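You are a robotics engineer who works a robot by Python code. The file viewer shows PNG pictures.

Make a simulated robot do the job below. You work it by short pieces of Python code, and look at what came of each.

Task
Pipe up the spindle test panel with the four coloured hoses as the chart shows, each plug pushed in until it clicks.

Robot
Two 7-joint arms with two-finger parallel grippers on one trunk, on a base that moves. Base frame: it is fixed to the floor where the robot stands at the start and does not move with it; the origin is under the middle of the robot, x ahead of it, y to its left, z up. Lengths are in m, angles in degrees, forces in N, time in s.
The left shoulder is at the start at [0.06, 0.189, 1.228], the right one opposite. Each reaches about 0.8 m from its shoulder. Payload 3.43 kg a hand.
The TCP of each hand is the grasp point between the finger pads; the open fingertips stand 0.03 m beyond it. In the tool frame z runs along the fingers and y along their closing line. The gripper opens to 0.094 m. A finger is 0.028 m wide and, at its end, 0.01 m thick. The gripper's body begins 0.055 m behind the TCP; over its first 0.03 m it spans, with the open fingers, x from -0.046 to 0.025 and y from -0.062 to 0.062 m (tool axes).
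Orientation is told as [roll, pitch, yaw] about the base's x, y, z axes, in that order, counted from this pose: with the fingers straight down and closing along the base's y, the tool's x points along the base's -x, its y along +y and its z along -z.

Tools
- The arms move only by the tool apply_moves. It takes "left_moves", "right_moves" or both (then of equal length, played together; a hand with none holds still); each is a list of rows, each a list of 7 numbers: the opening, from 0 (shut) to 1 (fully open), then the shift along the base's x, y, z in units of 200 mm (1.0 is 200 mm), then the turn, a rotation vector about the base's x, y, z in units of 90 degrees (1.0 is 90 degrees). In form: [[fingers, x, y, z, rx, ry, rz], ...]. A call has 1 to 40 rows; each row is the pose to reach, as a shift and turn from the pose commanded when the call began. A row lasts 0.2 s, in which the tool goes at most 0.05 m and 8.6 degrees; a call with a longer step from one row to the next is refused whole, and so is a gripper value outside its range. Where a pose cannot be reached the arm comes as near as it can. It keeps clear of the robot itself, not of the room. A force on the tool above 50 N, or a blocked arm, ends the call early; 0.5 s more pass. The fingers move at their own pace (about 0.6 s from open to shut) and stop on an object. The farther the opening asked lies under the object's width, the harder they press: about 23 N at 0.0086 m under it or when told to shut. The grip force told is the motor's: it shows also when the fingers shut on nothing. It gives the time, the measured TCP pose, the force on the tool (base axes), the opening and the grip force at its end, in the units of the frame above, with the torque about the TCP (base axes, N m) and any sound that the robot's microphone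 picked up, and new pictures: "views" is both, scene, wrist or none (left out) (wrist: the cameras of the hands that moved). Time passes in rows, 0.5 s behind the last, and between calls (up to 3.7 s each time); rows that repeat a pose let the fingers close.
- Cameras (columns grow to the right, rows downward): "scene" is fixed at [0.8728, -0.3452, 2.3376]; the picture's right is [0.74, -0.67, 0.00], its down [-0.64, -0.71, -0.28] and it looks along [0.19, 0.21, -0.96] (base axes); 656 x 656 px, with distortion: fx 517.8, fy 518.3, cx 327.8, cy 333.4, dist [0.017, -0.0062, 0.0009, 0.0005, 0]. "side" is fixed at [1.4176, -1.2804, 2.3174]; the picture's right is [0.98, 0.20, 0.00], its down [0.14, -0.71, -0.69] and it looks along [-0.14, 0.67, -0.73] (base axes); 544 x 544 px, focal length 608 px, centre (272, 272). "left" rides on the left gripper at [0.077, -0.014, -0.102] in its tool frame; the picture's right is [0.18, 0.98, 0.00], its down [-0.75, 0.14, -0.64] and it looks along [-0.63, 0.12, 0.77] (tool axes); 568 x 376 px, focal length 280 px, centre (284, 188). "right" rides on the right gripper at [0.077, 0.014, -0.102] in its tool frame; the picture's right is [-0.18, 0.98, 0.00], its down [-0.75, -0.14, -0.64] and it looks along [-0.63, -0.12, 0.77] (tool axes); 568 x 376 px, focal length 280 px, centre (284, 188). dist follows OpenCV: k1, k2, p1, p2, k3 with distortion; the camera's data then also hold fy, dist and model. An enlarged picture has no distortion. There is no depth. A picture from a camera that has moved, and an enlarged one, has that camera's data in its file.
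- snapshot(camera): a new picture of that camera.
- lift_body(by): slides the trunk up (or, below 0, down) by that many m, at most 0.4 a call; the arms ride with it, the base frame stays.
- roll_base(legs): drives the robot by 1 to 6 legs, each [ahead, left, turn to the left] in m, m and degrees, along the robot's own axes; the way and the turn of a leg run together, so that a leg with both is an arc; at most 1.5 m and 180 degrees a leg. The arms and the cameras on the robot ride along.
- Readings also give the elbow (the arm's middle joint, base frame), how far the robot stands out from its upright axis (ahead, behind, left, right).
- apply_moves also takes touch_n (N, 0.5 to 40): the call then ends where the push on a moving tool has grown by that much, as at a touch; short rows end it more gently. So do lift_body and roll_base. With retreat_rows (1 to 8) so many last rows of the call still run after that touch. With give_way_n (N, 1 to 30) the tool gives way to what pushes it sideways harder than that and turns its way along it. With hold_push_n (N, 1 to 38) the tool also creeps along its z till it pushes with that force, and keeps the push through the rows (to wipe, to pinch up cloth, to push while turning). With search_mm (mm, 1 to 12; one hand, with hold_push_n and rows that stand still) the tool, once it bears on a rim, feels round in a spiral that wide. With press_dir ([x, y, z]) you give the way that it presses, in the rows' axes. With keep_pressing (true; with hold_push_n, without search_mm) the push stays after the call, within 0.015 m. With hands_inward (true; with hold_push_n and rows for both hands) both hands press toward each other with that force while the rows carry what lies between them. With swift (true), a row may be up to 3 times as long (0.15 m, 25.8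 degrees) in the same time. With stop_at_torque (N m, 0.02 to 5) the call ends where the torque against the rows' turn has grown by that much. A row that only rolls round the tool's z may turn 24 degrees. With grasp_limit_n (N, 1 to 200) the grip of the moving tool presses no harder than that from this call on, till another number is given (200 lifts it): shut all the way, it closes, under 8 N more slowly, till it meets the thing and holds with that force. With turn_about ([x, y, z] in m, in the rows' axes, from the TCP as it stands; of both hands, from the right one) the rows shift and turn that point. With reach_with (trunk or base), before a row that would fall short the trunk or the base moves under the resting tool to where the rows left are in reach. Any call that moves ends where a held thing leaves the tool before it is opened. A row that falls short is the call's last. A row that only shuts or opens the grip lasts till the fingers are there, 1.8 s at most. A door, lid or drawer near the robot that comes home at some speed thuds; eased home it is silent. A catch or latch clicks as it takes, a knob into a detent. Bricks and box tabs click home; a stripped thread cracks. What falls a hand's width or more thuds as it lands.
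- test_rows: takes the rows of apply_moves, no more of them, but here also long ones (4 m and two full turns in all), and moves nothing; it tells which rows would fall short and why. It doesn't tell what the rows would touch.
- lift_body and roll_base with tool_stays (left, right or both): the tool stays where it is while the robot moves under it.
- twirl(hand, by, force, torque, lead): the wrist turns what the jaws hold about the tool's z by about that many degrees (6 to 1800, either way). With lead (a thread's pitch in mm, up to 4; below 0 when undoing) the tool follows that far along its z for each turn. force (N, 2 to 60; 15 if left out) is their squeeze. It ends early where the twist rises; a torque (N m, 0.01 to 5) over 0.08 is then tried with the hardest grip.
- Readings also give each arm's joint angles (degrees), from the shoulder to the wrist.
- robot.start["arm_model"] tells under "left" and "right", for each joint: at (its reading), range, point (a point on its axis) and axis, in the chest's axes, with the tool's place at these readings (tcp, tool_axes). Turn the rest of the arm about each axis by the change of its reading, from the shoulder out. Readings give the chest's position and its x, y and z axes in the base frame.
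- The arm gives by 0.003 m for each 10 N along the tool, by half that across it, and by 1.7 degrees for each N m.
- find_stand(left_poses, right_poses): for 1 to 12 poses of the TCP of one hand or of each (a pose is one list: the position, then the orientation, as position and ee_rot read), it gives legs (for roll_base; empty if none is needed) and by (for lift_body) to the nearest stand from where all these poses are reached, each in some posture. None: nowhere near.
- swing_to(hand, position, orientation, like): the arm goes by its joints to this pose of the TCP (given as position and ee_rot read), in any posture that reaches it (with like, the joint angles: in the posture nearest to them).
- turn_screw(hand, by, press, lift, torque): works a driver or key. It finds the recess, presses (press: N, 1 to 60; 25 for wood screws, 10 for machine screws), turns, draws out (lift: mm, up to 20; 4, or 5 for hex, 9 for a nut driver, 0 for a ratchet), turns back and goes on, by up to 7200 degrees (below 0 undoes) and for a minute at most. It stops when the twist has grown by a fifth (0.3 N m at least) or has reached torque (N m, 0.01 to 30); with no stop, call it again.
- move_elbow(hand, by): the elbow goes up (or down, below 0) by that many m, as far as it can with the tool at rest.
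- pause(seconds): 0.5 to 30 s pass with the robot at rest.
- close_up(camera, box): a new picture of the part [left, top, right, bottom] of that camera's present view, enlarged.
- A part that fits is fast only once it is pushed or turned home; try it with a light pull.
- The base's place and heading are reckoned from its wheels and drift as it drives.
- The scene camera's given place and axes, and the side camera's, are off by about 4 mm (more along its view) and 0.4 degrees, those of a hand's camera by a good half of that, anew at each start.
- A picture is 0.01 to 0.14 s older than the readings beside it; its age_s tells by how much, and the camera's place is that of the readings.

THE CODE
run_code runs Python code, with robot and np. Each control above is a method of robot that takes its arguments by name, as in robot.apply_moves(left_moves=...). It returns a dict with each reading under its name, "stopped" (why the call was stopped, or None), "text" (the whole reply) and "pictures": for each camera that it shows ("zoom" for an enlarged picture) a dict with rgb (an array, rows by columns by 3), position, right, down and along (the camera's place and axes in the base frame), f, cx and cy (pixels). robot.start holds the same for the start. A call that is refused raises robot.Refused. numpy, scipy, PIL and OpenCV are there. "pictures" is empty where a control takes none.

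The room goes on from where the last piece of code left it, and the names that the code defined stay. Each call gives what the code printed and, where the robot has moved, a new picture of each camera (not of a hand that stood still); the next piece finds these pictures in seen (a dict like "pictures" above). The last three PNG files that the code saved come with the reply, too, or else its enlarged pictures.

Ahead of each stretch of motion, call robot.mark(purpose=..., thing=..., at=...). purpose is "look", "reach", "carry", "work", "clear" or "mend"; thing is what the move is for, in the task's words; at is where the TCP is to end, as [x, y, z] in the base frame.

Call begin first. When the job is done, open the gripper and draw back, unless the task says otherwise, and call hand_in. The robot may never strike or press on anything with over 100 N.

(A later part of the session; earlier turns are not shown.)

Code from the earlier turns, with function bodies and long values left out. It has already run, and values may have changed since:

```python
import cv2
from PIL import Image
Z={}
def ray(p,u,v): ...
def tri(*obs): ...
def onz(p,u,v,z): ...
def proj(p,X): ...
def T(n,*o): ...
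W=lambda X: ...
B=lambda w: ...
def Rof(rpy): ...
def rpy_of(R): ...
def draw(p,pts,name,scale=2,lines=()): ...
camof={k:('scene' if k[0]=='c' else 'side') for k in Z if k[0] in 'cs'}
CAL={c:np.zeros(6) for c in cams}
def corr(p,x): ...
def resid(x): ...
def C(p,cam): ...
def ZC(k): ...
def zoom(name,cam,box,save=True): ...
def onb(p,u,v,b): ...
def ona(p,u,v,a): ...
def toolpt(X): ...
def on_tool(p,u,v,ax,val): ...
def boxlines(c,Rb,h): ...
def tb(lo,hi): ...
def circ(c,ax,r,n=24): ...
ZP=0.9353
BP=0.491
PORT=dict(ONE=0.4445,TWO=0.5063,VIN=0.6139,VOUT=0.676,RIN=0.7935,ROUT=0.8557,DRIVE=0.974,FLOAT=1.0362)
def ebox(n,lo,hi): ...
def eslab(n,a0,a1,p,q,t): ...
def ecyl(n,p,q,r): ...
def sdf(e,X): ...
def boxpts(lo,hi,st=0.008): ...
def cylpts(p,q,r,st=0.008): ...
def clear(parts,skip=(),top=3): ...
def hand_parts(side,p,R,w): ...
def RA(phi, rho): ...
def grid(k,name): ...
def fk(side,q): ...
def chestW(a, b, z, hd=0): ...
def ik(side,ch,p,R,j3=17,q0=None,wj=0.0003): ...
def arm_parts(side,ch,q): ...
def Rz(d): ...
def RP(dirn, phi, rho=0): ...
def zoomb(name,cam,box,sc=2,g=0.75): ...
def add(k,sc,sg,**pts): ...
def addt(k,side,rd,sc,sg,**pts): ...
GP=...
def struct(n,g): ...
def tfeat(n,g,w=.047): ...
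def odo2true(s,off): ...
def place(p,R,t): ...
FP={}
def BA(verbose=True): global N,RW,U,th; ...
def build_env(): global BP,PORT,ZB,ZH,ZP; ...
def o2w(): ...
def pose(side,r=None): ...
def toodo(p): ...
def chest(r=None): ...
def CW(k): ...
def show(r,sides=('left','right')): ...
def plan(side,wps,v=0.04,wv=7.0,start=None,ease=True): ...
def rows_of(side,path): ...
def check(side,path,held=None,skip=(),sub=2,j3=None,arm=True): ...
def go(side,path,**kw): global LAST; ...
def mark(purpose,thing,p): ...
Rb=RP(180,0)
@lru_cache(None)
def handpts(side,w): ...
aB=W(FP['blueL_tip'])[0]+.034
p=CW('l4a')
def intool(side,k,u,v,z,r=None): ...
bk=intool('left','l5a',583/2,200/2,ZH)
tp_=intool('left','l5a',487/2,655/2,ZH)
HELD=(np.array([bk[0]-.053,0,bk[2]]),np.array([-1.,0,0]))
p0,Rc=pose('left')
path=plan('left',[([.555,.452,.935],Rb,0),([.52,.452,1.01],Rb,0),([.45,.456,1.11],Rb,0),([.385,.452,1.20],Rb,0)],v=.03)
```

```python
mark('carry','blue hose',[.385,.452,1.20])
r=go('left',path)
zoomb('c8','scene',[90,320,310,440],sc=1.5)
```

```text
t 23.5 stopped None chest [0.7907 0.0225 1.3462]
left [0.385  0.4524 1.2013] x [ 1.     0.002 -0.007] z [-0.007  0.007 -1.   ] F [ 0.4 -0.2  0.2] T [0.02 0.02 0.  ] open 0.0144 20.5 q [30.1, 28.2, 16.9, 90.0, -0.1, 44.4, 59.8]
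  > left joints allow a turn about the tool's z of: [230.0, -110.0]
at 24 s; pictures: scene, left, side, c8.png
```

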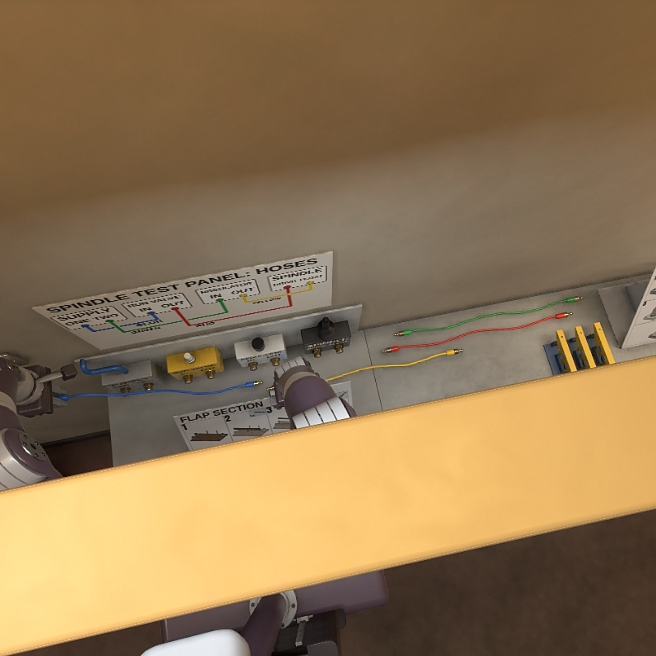

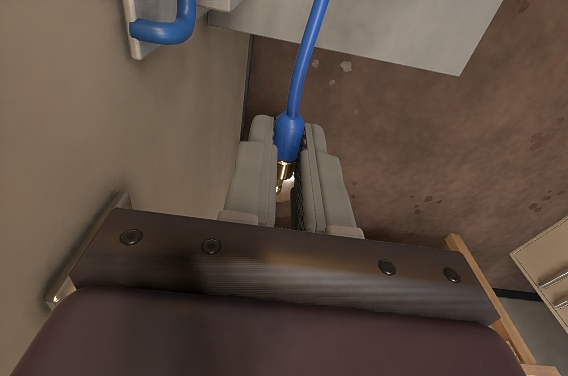

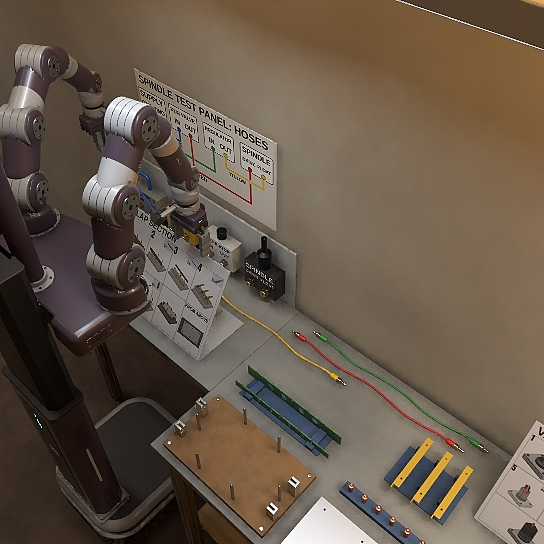

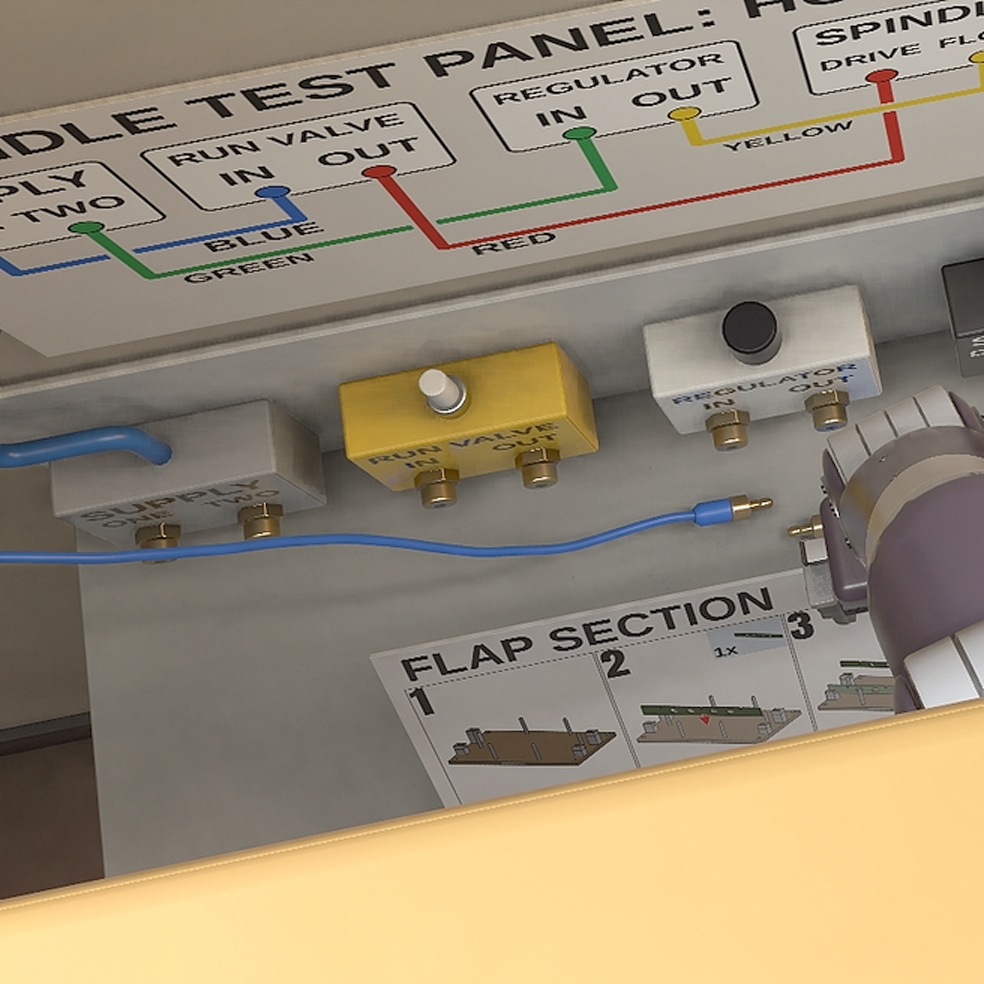

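```python
p=CW('c8')
for n,u,v in[('tip',772,502),('back',694,516),('yeL',788,532)]:print(n,onz(p,u/1.5,v/1.5,ZH))
def onbw(p,u,v,b):
    o,d=ray(p,u,v);return o+d*(b-o[1])/d[1]
for u,v in[(0,556),(150,553),(340,539),(490,552),(560,548),(640,523)]:print(u,onbw(p,u/1.5,v/1.5,.46))
zoomb('l6a','left',[190,0,390,200],sc=1.5);zoomb('s13','side',[60,90,180,210],sc=1.5)
```

```text
tip [0.808  0.4662 0.8655]
back [0.7578 0.4673 0.8655]
yeL [0.8148 0.445  0.8655]
0 [0.4354 0.46   1.1373]
150 [0.4915 0.46   1.0807]
340 [0.5782 0.46   1.0255]
490 [0.6372 0.46   0.9138]
560 [0.6746 0.46   0.8849]
640 [0.7297 0.46   0.9101]
at 24 s; pictures: l6a.png, s13.png
```

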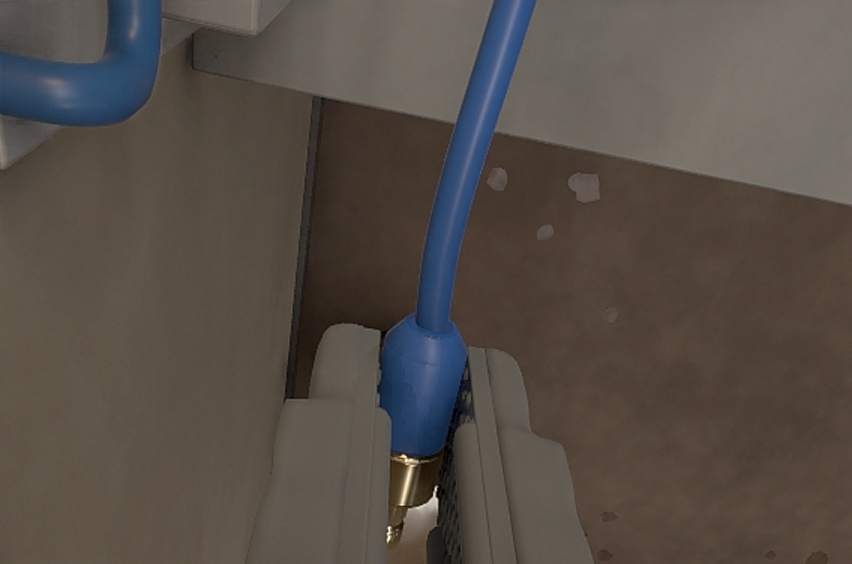

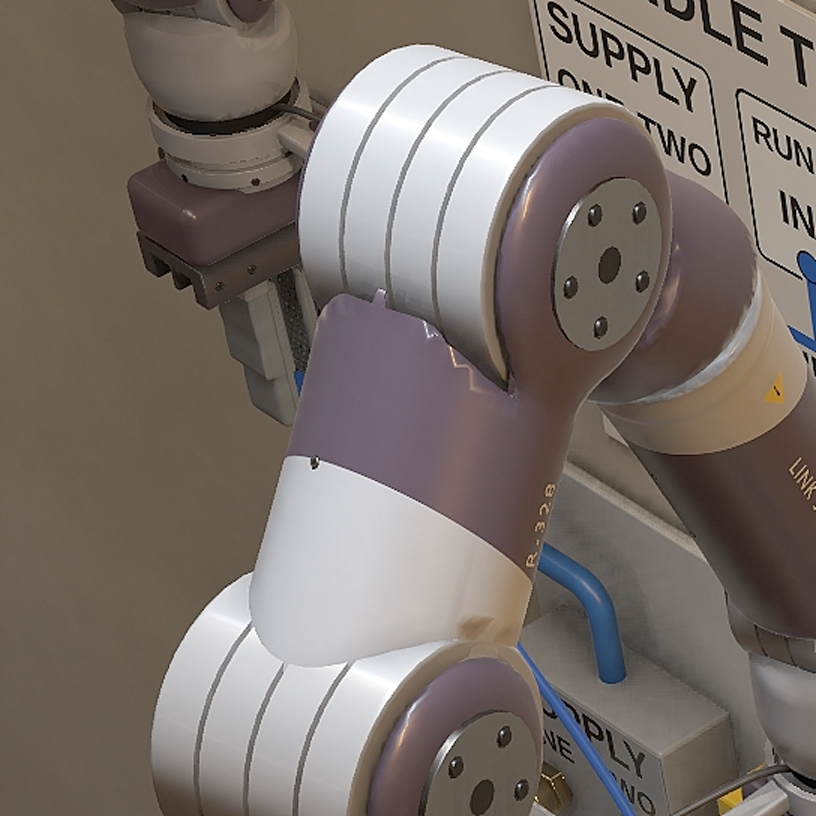

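```python
def insR(held,rho=0):
    # hand orientation that sets the held plug's axis along +b
    ax=held[1];phi=np.degrees(np.arctan2(-ax[2],-ax[0]));R=RA(phi,rho)
    return R
def at_tip(held,R,port,gap,da=0,dz=0):
    return np.array([PORT[port]+da,BP-gap,ZP+dz])-R@held[0]
HELD=(np.array([-.0343,0,.0241]),np.array([-1.,0,0]))
Ri=insR(HELD);print(Ri@HELD[1])
pre=at_tip(HELD,Ri,'ONE',.008)
path=plan('left',[([.30,.425,1.14],RP(172,0),0),([.335,.365,1.04],RP(135,0),0),([.415,.38,.972],RP(98,0),0),(pre-[0,.02,0],Ri,0),(pre,Ri,0)],v=.032)
check('left',path,HELD);print(robot.test_rows(left_moves=rows_of('left',path))['text'])
mark('carry','blue hose plug to SUPPLY ONE',pre)
r=go('left',path)
zoomb('l7a','left',[190,100,390,232]);zoomb('c9','scene',[90,320,310,440],sc=1.5)
```

```text
[0. 1. 0.]
19 rows; end q [ 23.  62.  17.  87.  -0.  14. -23.] gamma 76 [(8.0, 18, 'plug', 'port_ONE')]
every row is in reach
t 27.7 stopped None chest [0.7907 0.0227 1.3462]
left [0.4462 0.4469 0.9551] x [ 0.    -1.     0.003] z [ 0.    -0.003 -1.   ] F [-0.5 -0.2 -0.3] T [-0.02  0.03  0.01] open 0.0144 20.8 q [22.8, 56.1, 29.6, 79.1, -0.5, 15.3, -22.4]
  > left joints allow a turn about the tool's z of: [150.0, -190.0]
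at 28 s; pictures: scene, left, side, l7a.png, c9.png
```

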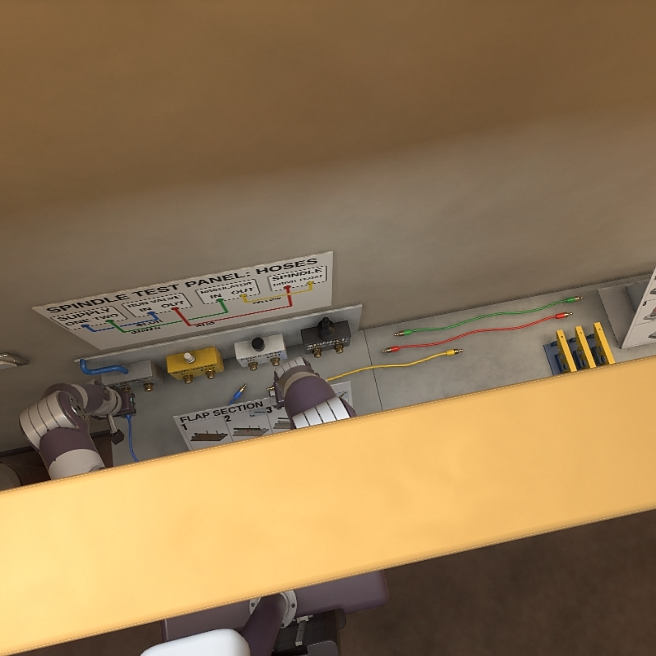

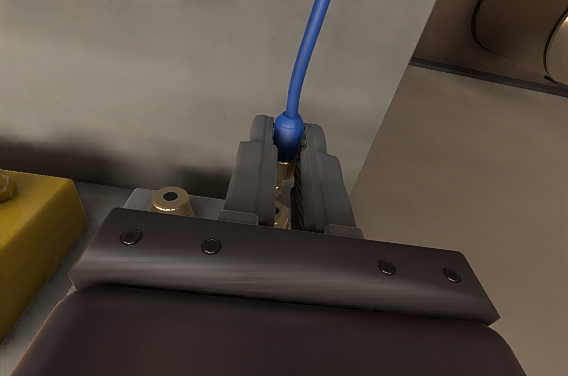

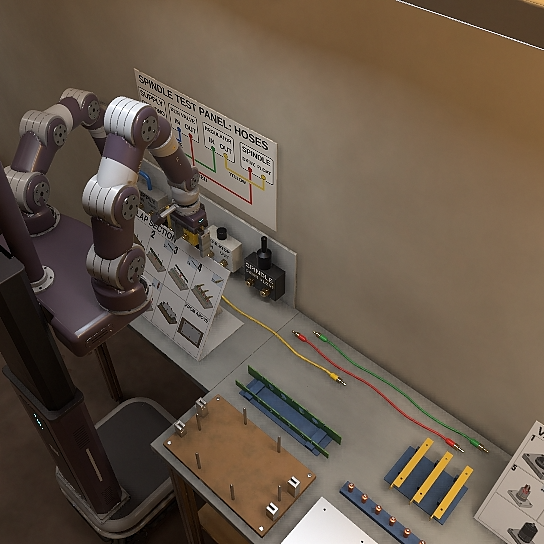

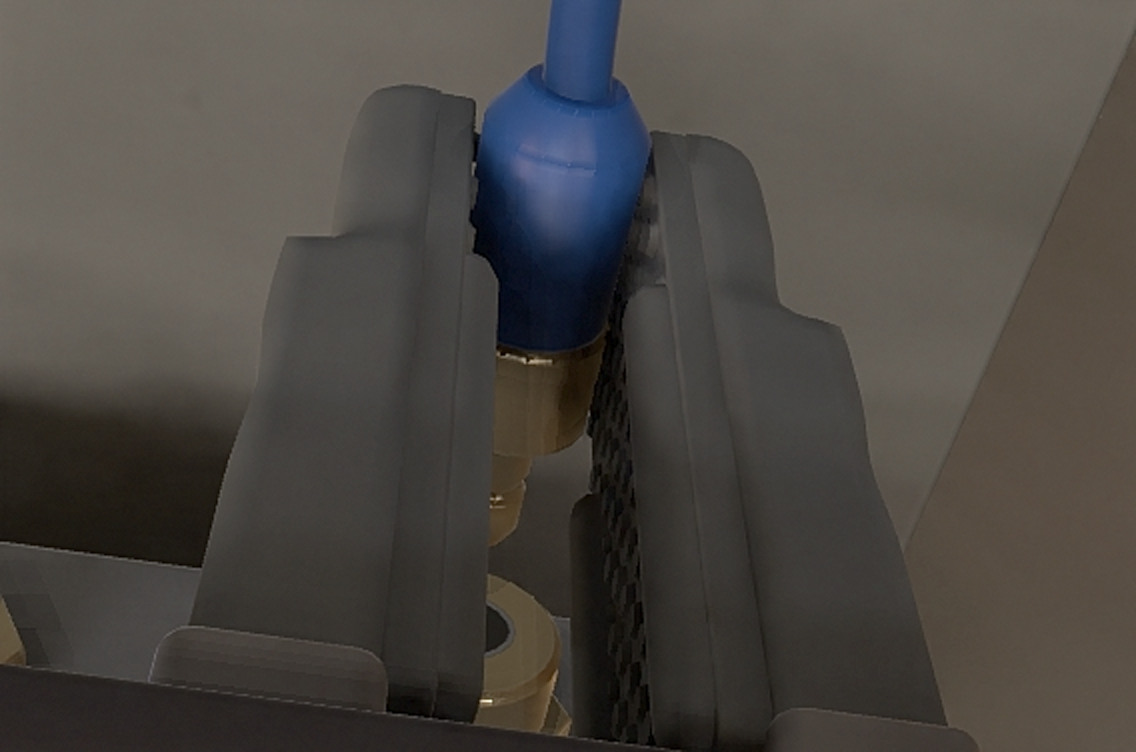

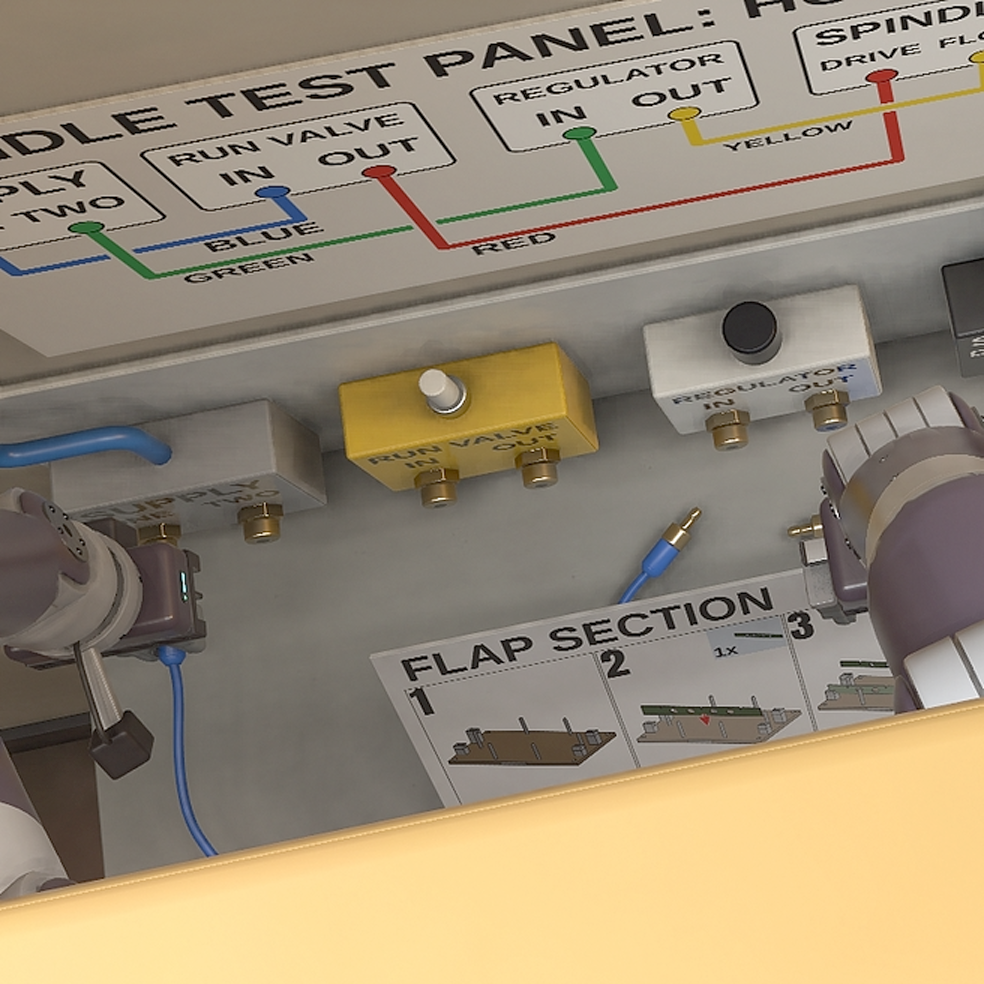

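```python
Z['L7']=seen['left'];camof['L7']='left'
zoomb('l7b','left',[120,160,320,292],g=.6)
p=CW('l7b');P0,Rc=pose('left')
for n,X in dict(ONE=struct('ONE',GP),TWO=struct('TWO',GP),tip=P0+Rc@HELD[0],sbfr=struct('sup_bot_fr',GP)).items():print(n,proj(p,X)*2)
def overlay(k,name,lines,pts=(),sc=2,g=.6):
    p=CW(k);im=cv2.resize(p['rgb'],None,fx=sc,fy=sc,interpolation=cv2.INTER_CUBIC);im=np.clip((im/255.)**g*255,0,255).astype(np.uint8)
    for a,b in lines:
        q=proj(p,a)*sc-.5;r_=proj(p,b)*sc-.5
        cv2.line(im,tuple(int(x*16) for x in q),tuple(int(x*16) for x in r_),(0,255,255),1,cv2.LINE_AA,4)
    for X in pts:
        q=proj(p,X)*sc-.5;cv2.circle(im,tuple(int(x*16) for x in q),32,(255,0,0),-1,cv2.LINE_AA,4)
    Image.fromarray(im).save(name+'.png')
def portlines(ns):
    ln=[]
    for n in ns:c=struct(n,GP);ln+=circ(c,np.array([0,1.,0]),.004)+circ(c+[0,.001,0],np.array([0,1.,0]),.011)
    return ln
def pluglines(side,held):
    P0,Rc=pose(side);t=P0+Rc@held[0];ax=Rc@held[1]
    return circ(t-.003*ax,ax,.0035)+circ(t-.016*ax,ax,.008)+circ(t-.028*ax,ax,.008)+circ(t-.048*ax,ax,.0077)+circ(t-.053*ax,ax,.004)
overlay('l7b','o1',portlines(['ONE','TWO'])+pluglines('left',HELD));overlay('l7a','o2',portlines(['ONE'])+pluglines('left',HELD))
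```

```text
ONE [871.2587 283.6888]
TWO [293.4574 206.4589]
tip [878.8351 211.814 ]
sbfr [ 96.2099 162.8927]
at 28 s; pictures: l7b.png, o1.png, o2.png
```

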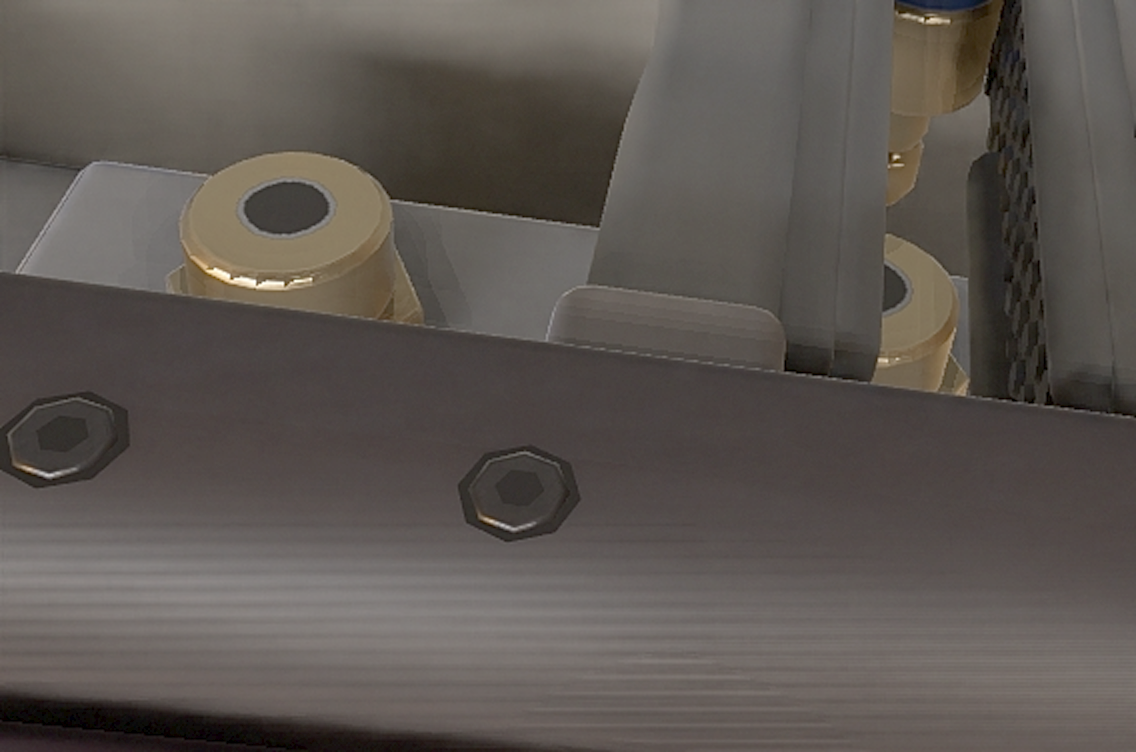

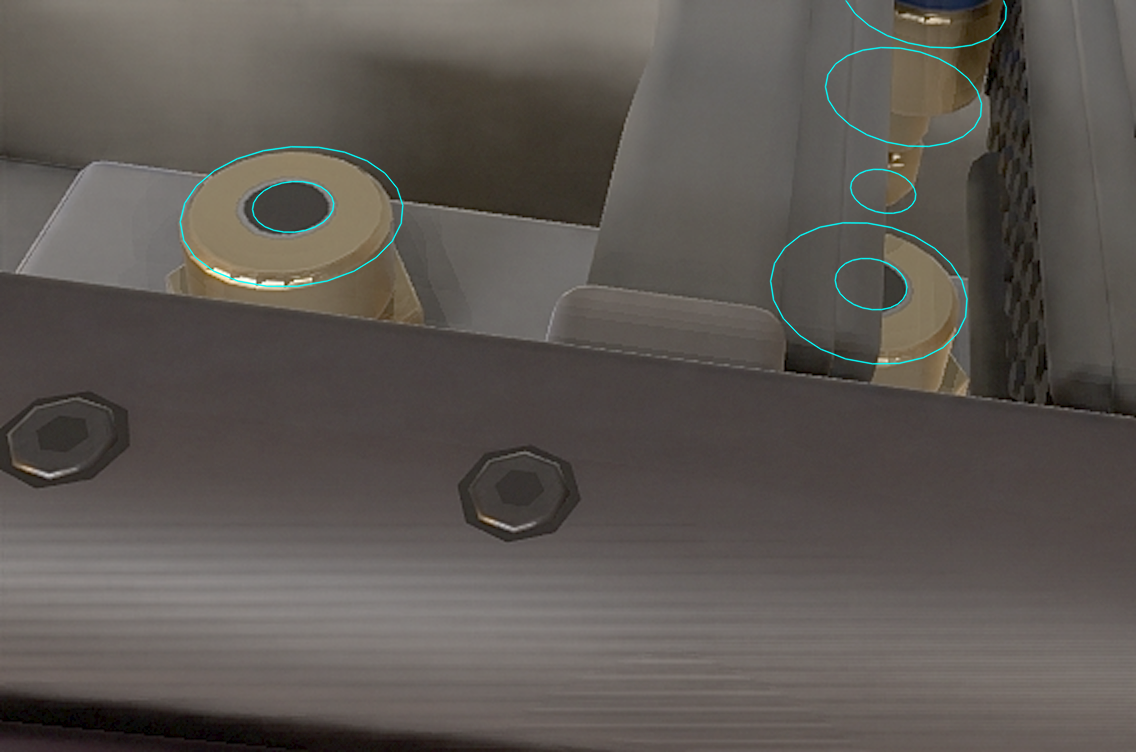

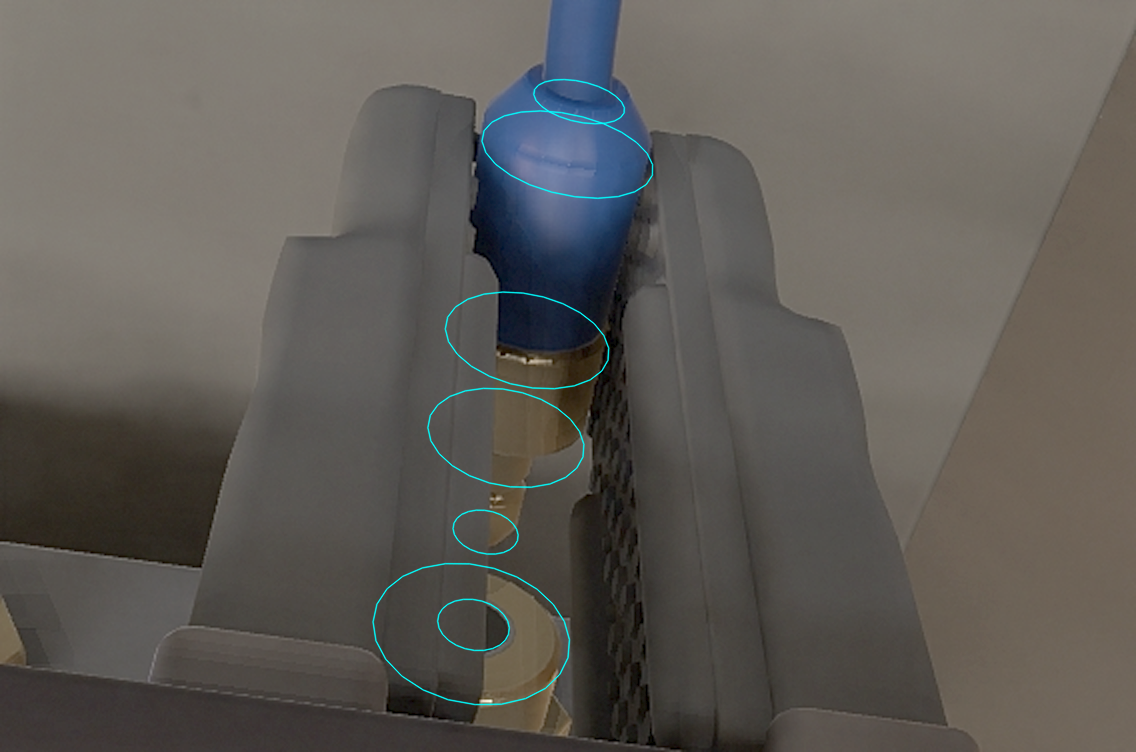

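```python
add('l7b',2,1,TWO=(286,208));add('l7b',2,2,ONE=(868,285),sup_bot_fr=(93,160))
BA(False);build_env();print(CAL['left'][:3],np.degrees(CAL['left'][3:]),ZH,ZP,BP,PORT['ONE'],PORT['VIN'])
for k,L in dict(l4a=[('tipsil',587,737,.002),('neck',592,690,.003),('col0',597,657,.008),('col1',603,573,.008),('should',614,420,.0077),('back',617,377,.0045),('colL',533,590,0),('colR',667,595,0),('stemL',561,703,0),('stemR',617,707,0)],
   l3a=[('tipsil',465,684,.002),('col0',472,602,.008),('col1',478,527,.008),('should',490,391,.0077),('back',494,357,.0045)],
   l2a=[('tipsil',327,121,0),('col0',243,105,.008),('col1',182,92,.008),('should',84,72,.0077),('back',64,67,.003)],
   p2=[('tipsil',842,578,0),('col0',686,606,.008),('col1',556,630,.008),('should',344,668,.0077),('back',290,680,.003)]).items():
    for n,u,v,dz in L:print(k,n,onz(CW(k),u/2,v/2,ZH+dz))
```

```text
[ 0.0007  0.0002 -0.0026] [ 0.2323 -0.3354 -0.1221] 0.8658793496024003 0.9328698957712608 0.4900293907684515 0.445741799075322 0.615606967745888
l4a tipsil [0.5275 0.4838 0.8679]
l4a neck [0.5363 0.4836 0.8689]
l4a col0 [0.5455 0.4828 0.8739]
l4a col1 [0.5575 0.4829 0.8739]
l4a should [0.5763 0.4831 0.8736]
l4a back [0.5795 0.4834 0.8704]
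l4a colL [0.548  0.4919 0.8659]
l4a colR [0.5503 0.4758 0.8659]
l4a stemL [0.5309 0.4877 0.8659]
l4a stemR [0.5316 0.4805 0.8659]
l3a tipsil [0.5274 0.4848 0.8679]
l3a col0 [0.5451 0.4843 0.8739]
l3a col1 [0.5569 0.4845 0.8739]
l3a should [0.576  0.4845 0.8736]
l3a back [0.5794 0.4847 0.8704]
l2a tipsil [0.5273 0.4843 0.8659]
l2a col0 [0.5444 0.4833 0.8739]
l2a col1 [0.5564 0.4833 0.8739]
l2a should [0.5756 0.4835 0.8736]
l2a back [0.5798 0.4842 0.8689]
p2 tipsil [1.3965 0.4413 0.8659]
p2 col0 [1.3792 0.44   0.8739]
p2 col1 [1.3669 0.4403 0.8739]
p2 should [1.347  0.4408 0.8736]
p2 back [1.3431 0.4416 0.8689]
at 28 s; pictures: none, as the robot has not moved
```

```python
PL=dict(col0=(.0175,.008),col1=(.0295,.008),should=(.049,.0077),back=(.0527,.0045))
def held_x(side,k,zg,phi=0,sc=2,r=None,**f):
    P0,Rc=pose(side,r);p=CW(k);out=[]
    ax=np.array([-np.cos(np.radians(phi)),0,-np.sin(np.radians(phi))]);up=np.array([np.sin(np.radians(phi)),0,-np.cos(np.radians(phi))])
    for n,(u,v) in f.items():
        o,d=ray(p,u/sc,v/sc);o=Rc.T@(o-P0);d=Rc.T@d;s,rad=PL[n];c=np.array([0,0,zg])+rad*up
        X=o+d*((c-o)@up)/(d@up);out.append((X-c)@ax+s);print(n,X,round(out[-1],4))
    return np.array([0,0,zg])+np.mean(out)*ax,ax
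HELD=held_x('left','l7a',.0240,col0=(520,456),col1=(540,351),should=(565,170),back=(577,115));print(HELD)
P0,Rc=pose('left');print(P0+Rc@HELD[0]-struct('ONE',GP))
```

```text
col0 [-0.0143  0.0007  0.016 ] 0.0318
col1 [-0.002   0.0004  0.016 ] 0.0315
should [ 0.0161 -0.0008  0.0163] 0.0329
back [ 0.0196 -0.0005  0.0195] 0.0331
(array([-0.0323,  0.    ,  0.024 ]), array([-1.,  0., -0.]))
[ 0.0003 -0.0111 -0.0019]
at 28 s; pictures: none, as the robot has not moved
```

```python
tgt=at_tip(HELD,Ri,'ONE',-.0175)
path=plan('left',[(at_tip(HELD,Ri,'ONE',.003),Ri,0)],v=.005,ease=False)
path+=[(at_tip(HELD,Ri,'ONE',g),Ri,0) for g in(-.001,-.005,-.009,-.012,-.015,-.0175)]
check('left',path,HELD,skip=(('plug','port_ONE'),('plug','hex_ONE')))
mark('work','blue hose plug into SUPPLY ONE',tgt)
r=go('left',path,touch_n=7)
P0,Rc=pose('left');print('tip-port',P0+Rc@HELD[0]-struct('ONE',GP))
zoomb('l8a','left',[190,100,390,232])
```

```text
8 rows; end q [ 21.  58.  30.  71.  -0.  21. -21.] gamma 69 [(0.8, 7, 'fing', 'port_ONE'), (3.3, 7, 'box', 'pipe2'), (3.9, 7, 'plug', 'blk_sup'), (10.5, 7, 'box', 'pipe'), (12.7, 7, 'flange', 'pipe2'), (13.2, 7, 'body', 'blk_sup'), (16.0, 4, 'box', 'blk_sup')]
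t 29.8 stopped stopped in row 8 (left hand): the force on the tool changed by as much as was asked; the commanded pose now lies on the row's line, as far along as the tool got chest [0.7909 0.0222 1.3462]
left [0.4453 0.4677 0.9573] x [-0.004 -1.     0.009] z [ 0.002 -0.009 -1.   ] F [ 1.3 -0.5  1.1] T [-0.05 -0.02 -0.03] open 0.0144 20.7 q [21.8, 58.6, 27.0, 75.0, -0.3, 20.0, -21.8]
  > left joints allow a turn about the tool's z of: [150.0, -190.0]
  > stopped in row 8 (left hand): the force on the tool changed by as much as was asked; the commanded pose now lies on the row's line, as far along as the tool got
tip-port [-0.0003  0.0098  0.0001]
at 30 s; pictures: scene, left, side, l8a.png
```

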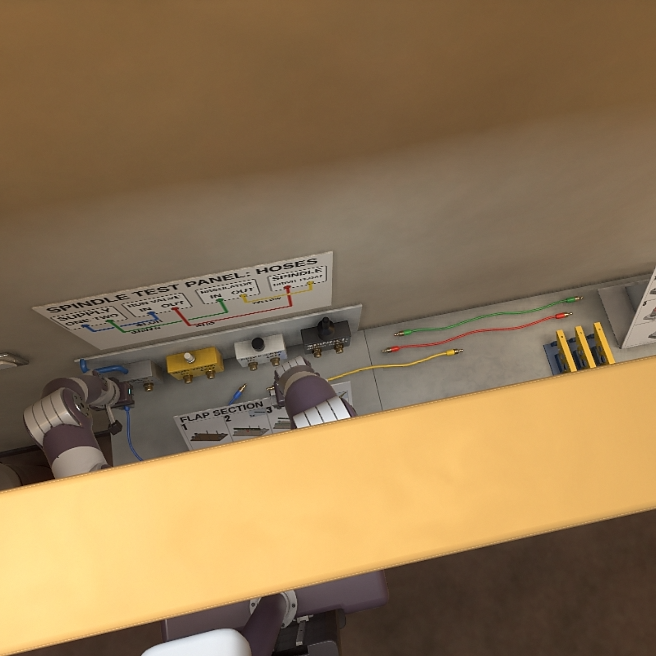

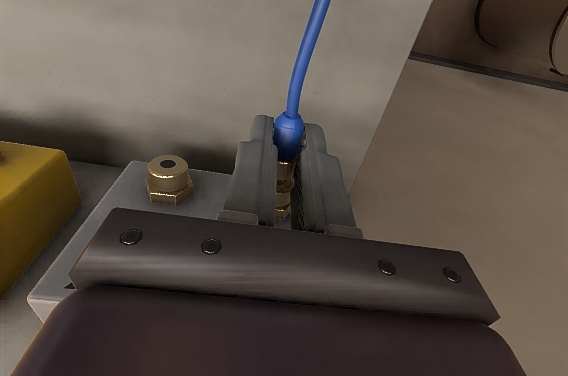

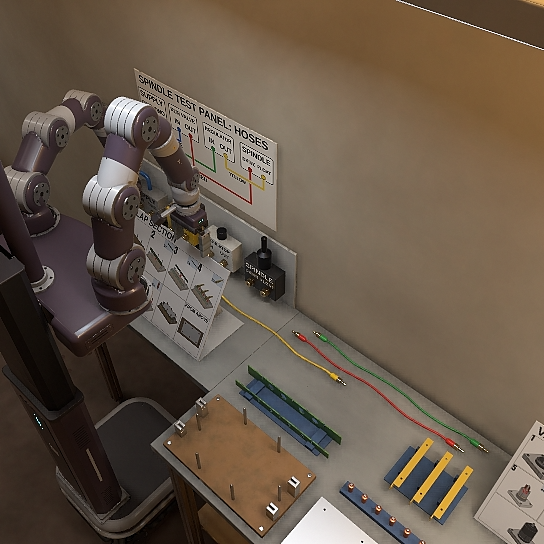

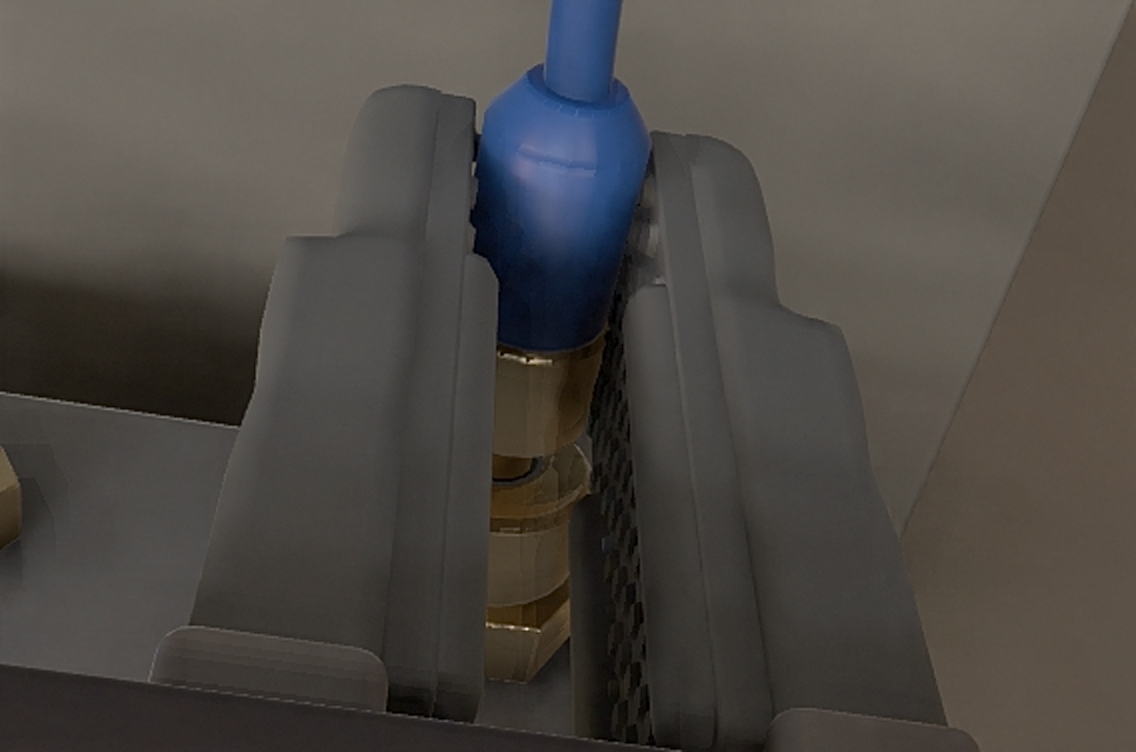

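```python
P0,Rc=pose('left')
path=[(P0+[0,d,0],Rc,0) for d in np.arange(1,7)*.0018]
r=go('left',path,touch_n=22)
P0,Rc=pose('left');print('tip-port',P0+Rc@HELD[0]-struct('ONE',GP))
zoomb('l9a','left',[190,100,390,232])
```

```text
t 31.3 stopped None chest [0.7902 0.0182 1.3467]
left [0.4444 0.4694 0.9574] x [-0.    -1.     0.017] z [-0.002 -0.017 -1.   ] F [ -0.1 -14.4   2.7] T [-0.21 -0.01  0.02] open 0.0149 21.3 q [21.3, 59.9, 26.2, 73.5, -1.2, 21.3, -20.4]
  > left joints allow a turn about the tool's z of: [150.0, -190.0]
tip-port [-0.0014  0.0113 -0.    ]
at 32 s; pictures: scene, side, l9a.png
```

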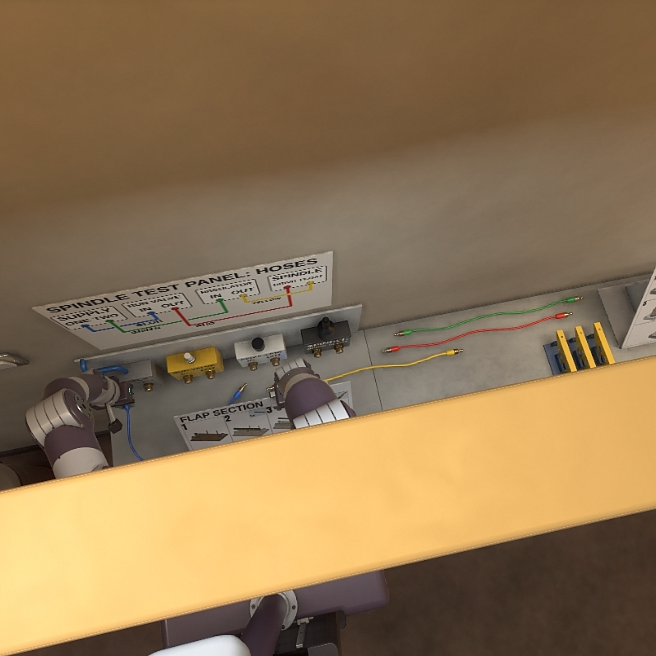

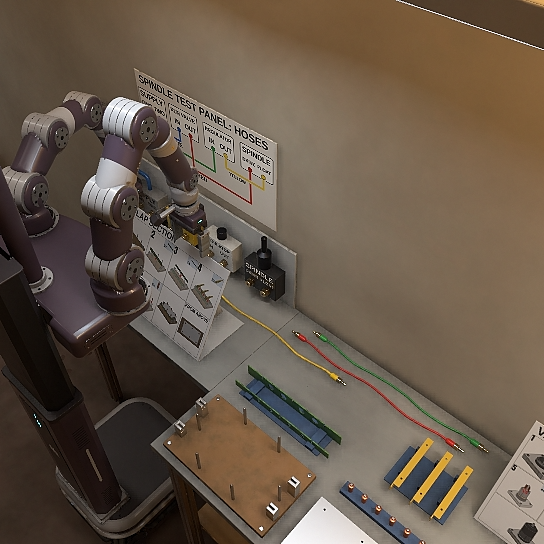

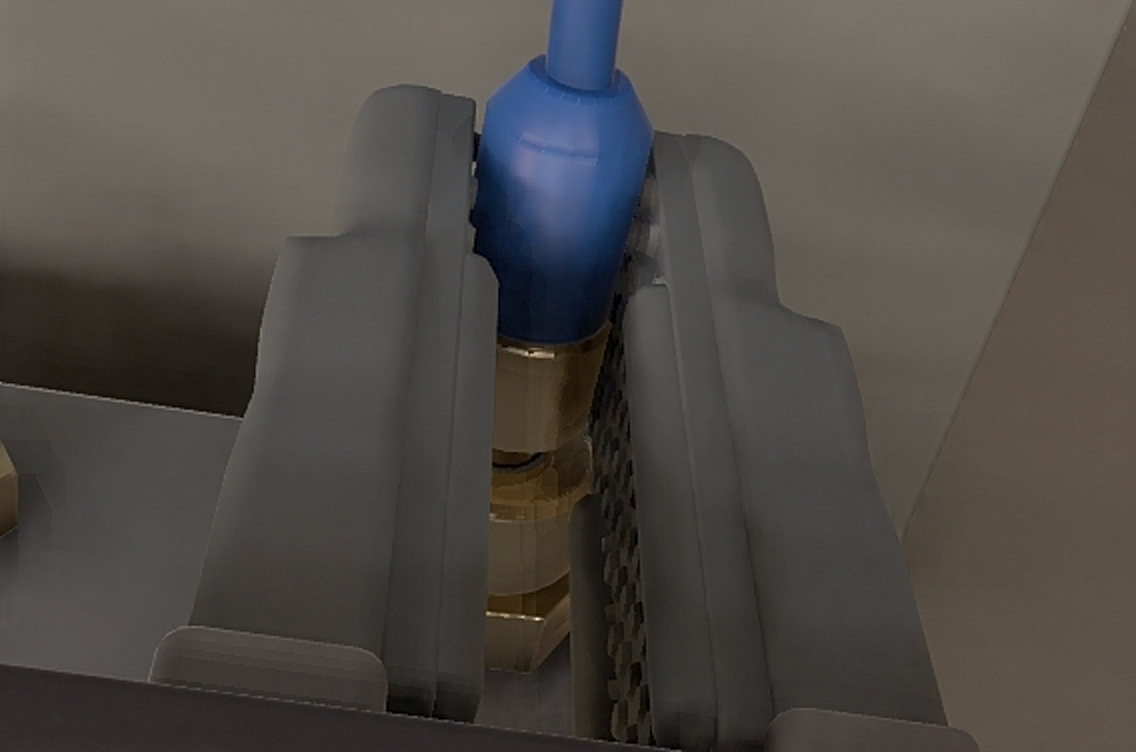

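```python
P0,Rc=pose('left')
path=[(P0+[0,d,0],Rc,0) for d in np.arange(1,6)*.0014]
r=go('left',path,touch_n=12)
P0,Rc=pose('left');print('tip-port',P0+Rc@HELD[0]-struct('ONE',GP))
zoomb('l9a','left',[190,100,390,232])
```

```text
t 32.9 stopped None chest [0.7901 0.0178 1.3468]
left [0.444  0.4752 0.9562] x [-0.    -1.     0.021] z [-0.    -0.021 -1.   ] F [ -1.5 -19.5   3.5] T [-0.36 -0.    0.07] open 0.0149 20.6 q [21.0, 60.9, 25.4, 72.1, -1.4, 22.8, -19.8]
  > left joints allow a turn about the tool's z of: [150.0, -190.0]
  > heard: snap
tip-port [-0.0018  0.017  -0.0013]
at 33 s; pictures: scene, left, side, l9a.png
```

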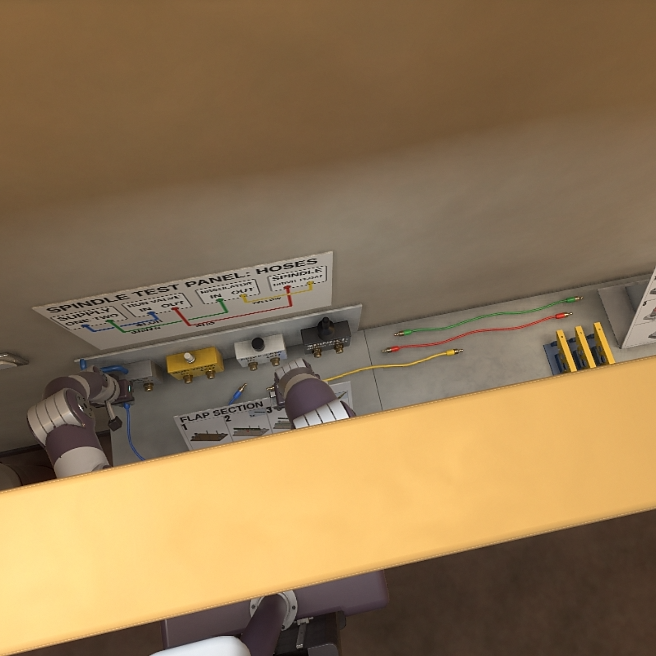

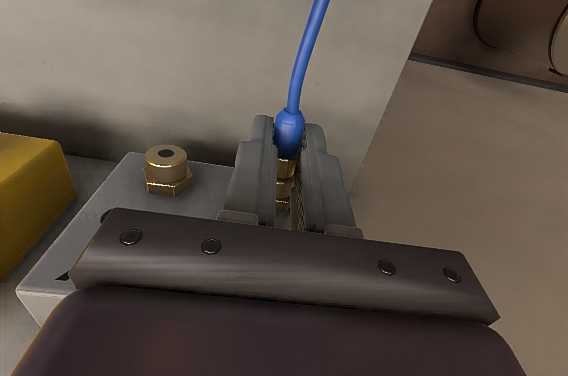

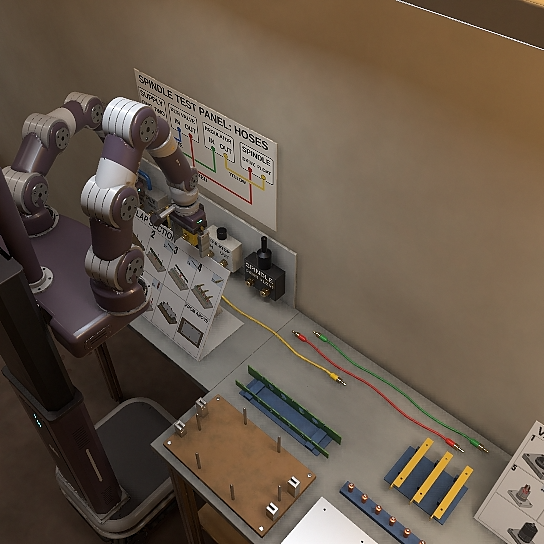

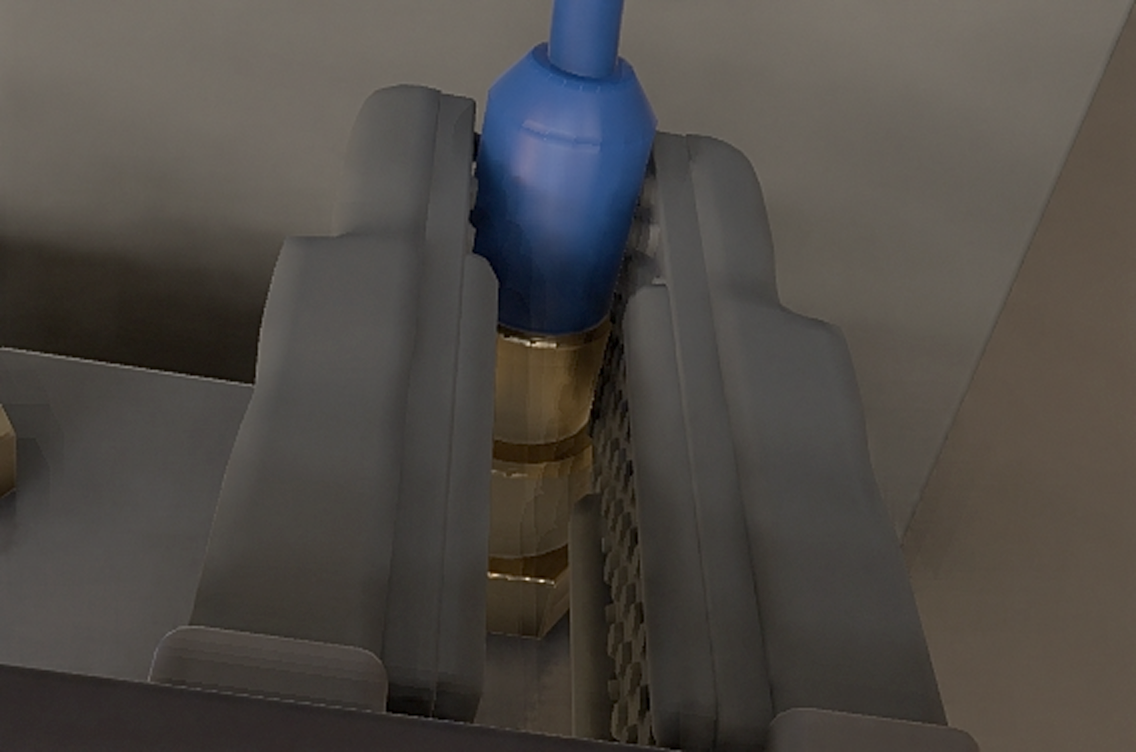

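```python
P0,Rc=pose('left')
path=[(P0-[0,d,0],Rc,0) for d in(.004,.008,.011,.013,.0145,.0145,.0145)]
mark('work','light pull on the blue plug in SUPPLY ONE',P0)
r=go('left',path)
P0,Rc=pose('left');print('tip-port',P0+Rc@HELD[0]-struct('ONE',GP))
zoomb('l9a','left',[190,100,390,232])
```

```text
t 34.4 stopped None chest [0.7903 0.024  1.3479]
left [0.4458 0.4752 0.9566] x [-0.005 -1.    -0.003] z [-0.005  0.004 -1.   ] F [ 2.1  8.9 -5. ] T [ 0.04 -0.03 -0.04] open 0.0149 20.9 q [21.5, 58.7, 27.1, 74.6, -0.4, 19.1, -21.4]
  > left_mean force: [5.66, 5.52, -4.0]
  > right_mean force: [0.04, -0.03, -0.29]
  > left joints allow a turn about the tool's z of: [150.0, -190.0]
tip-port [ 0.0002  0.0176 -0.0002]
at 34 s; pictures: scene, right, side, l9a.png
```

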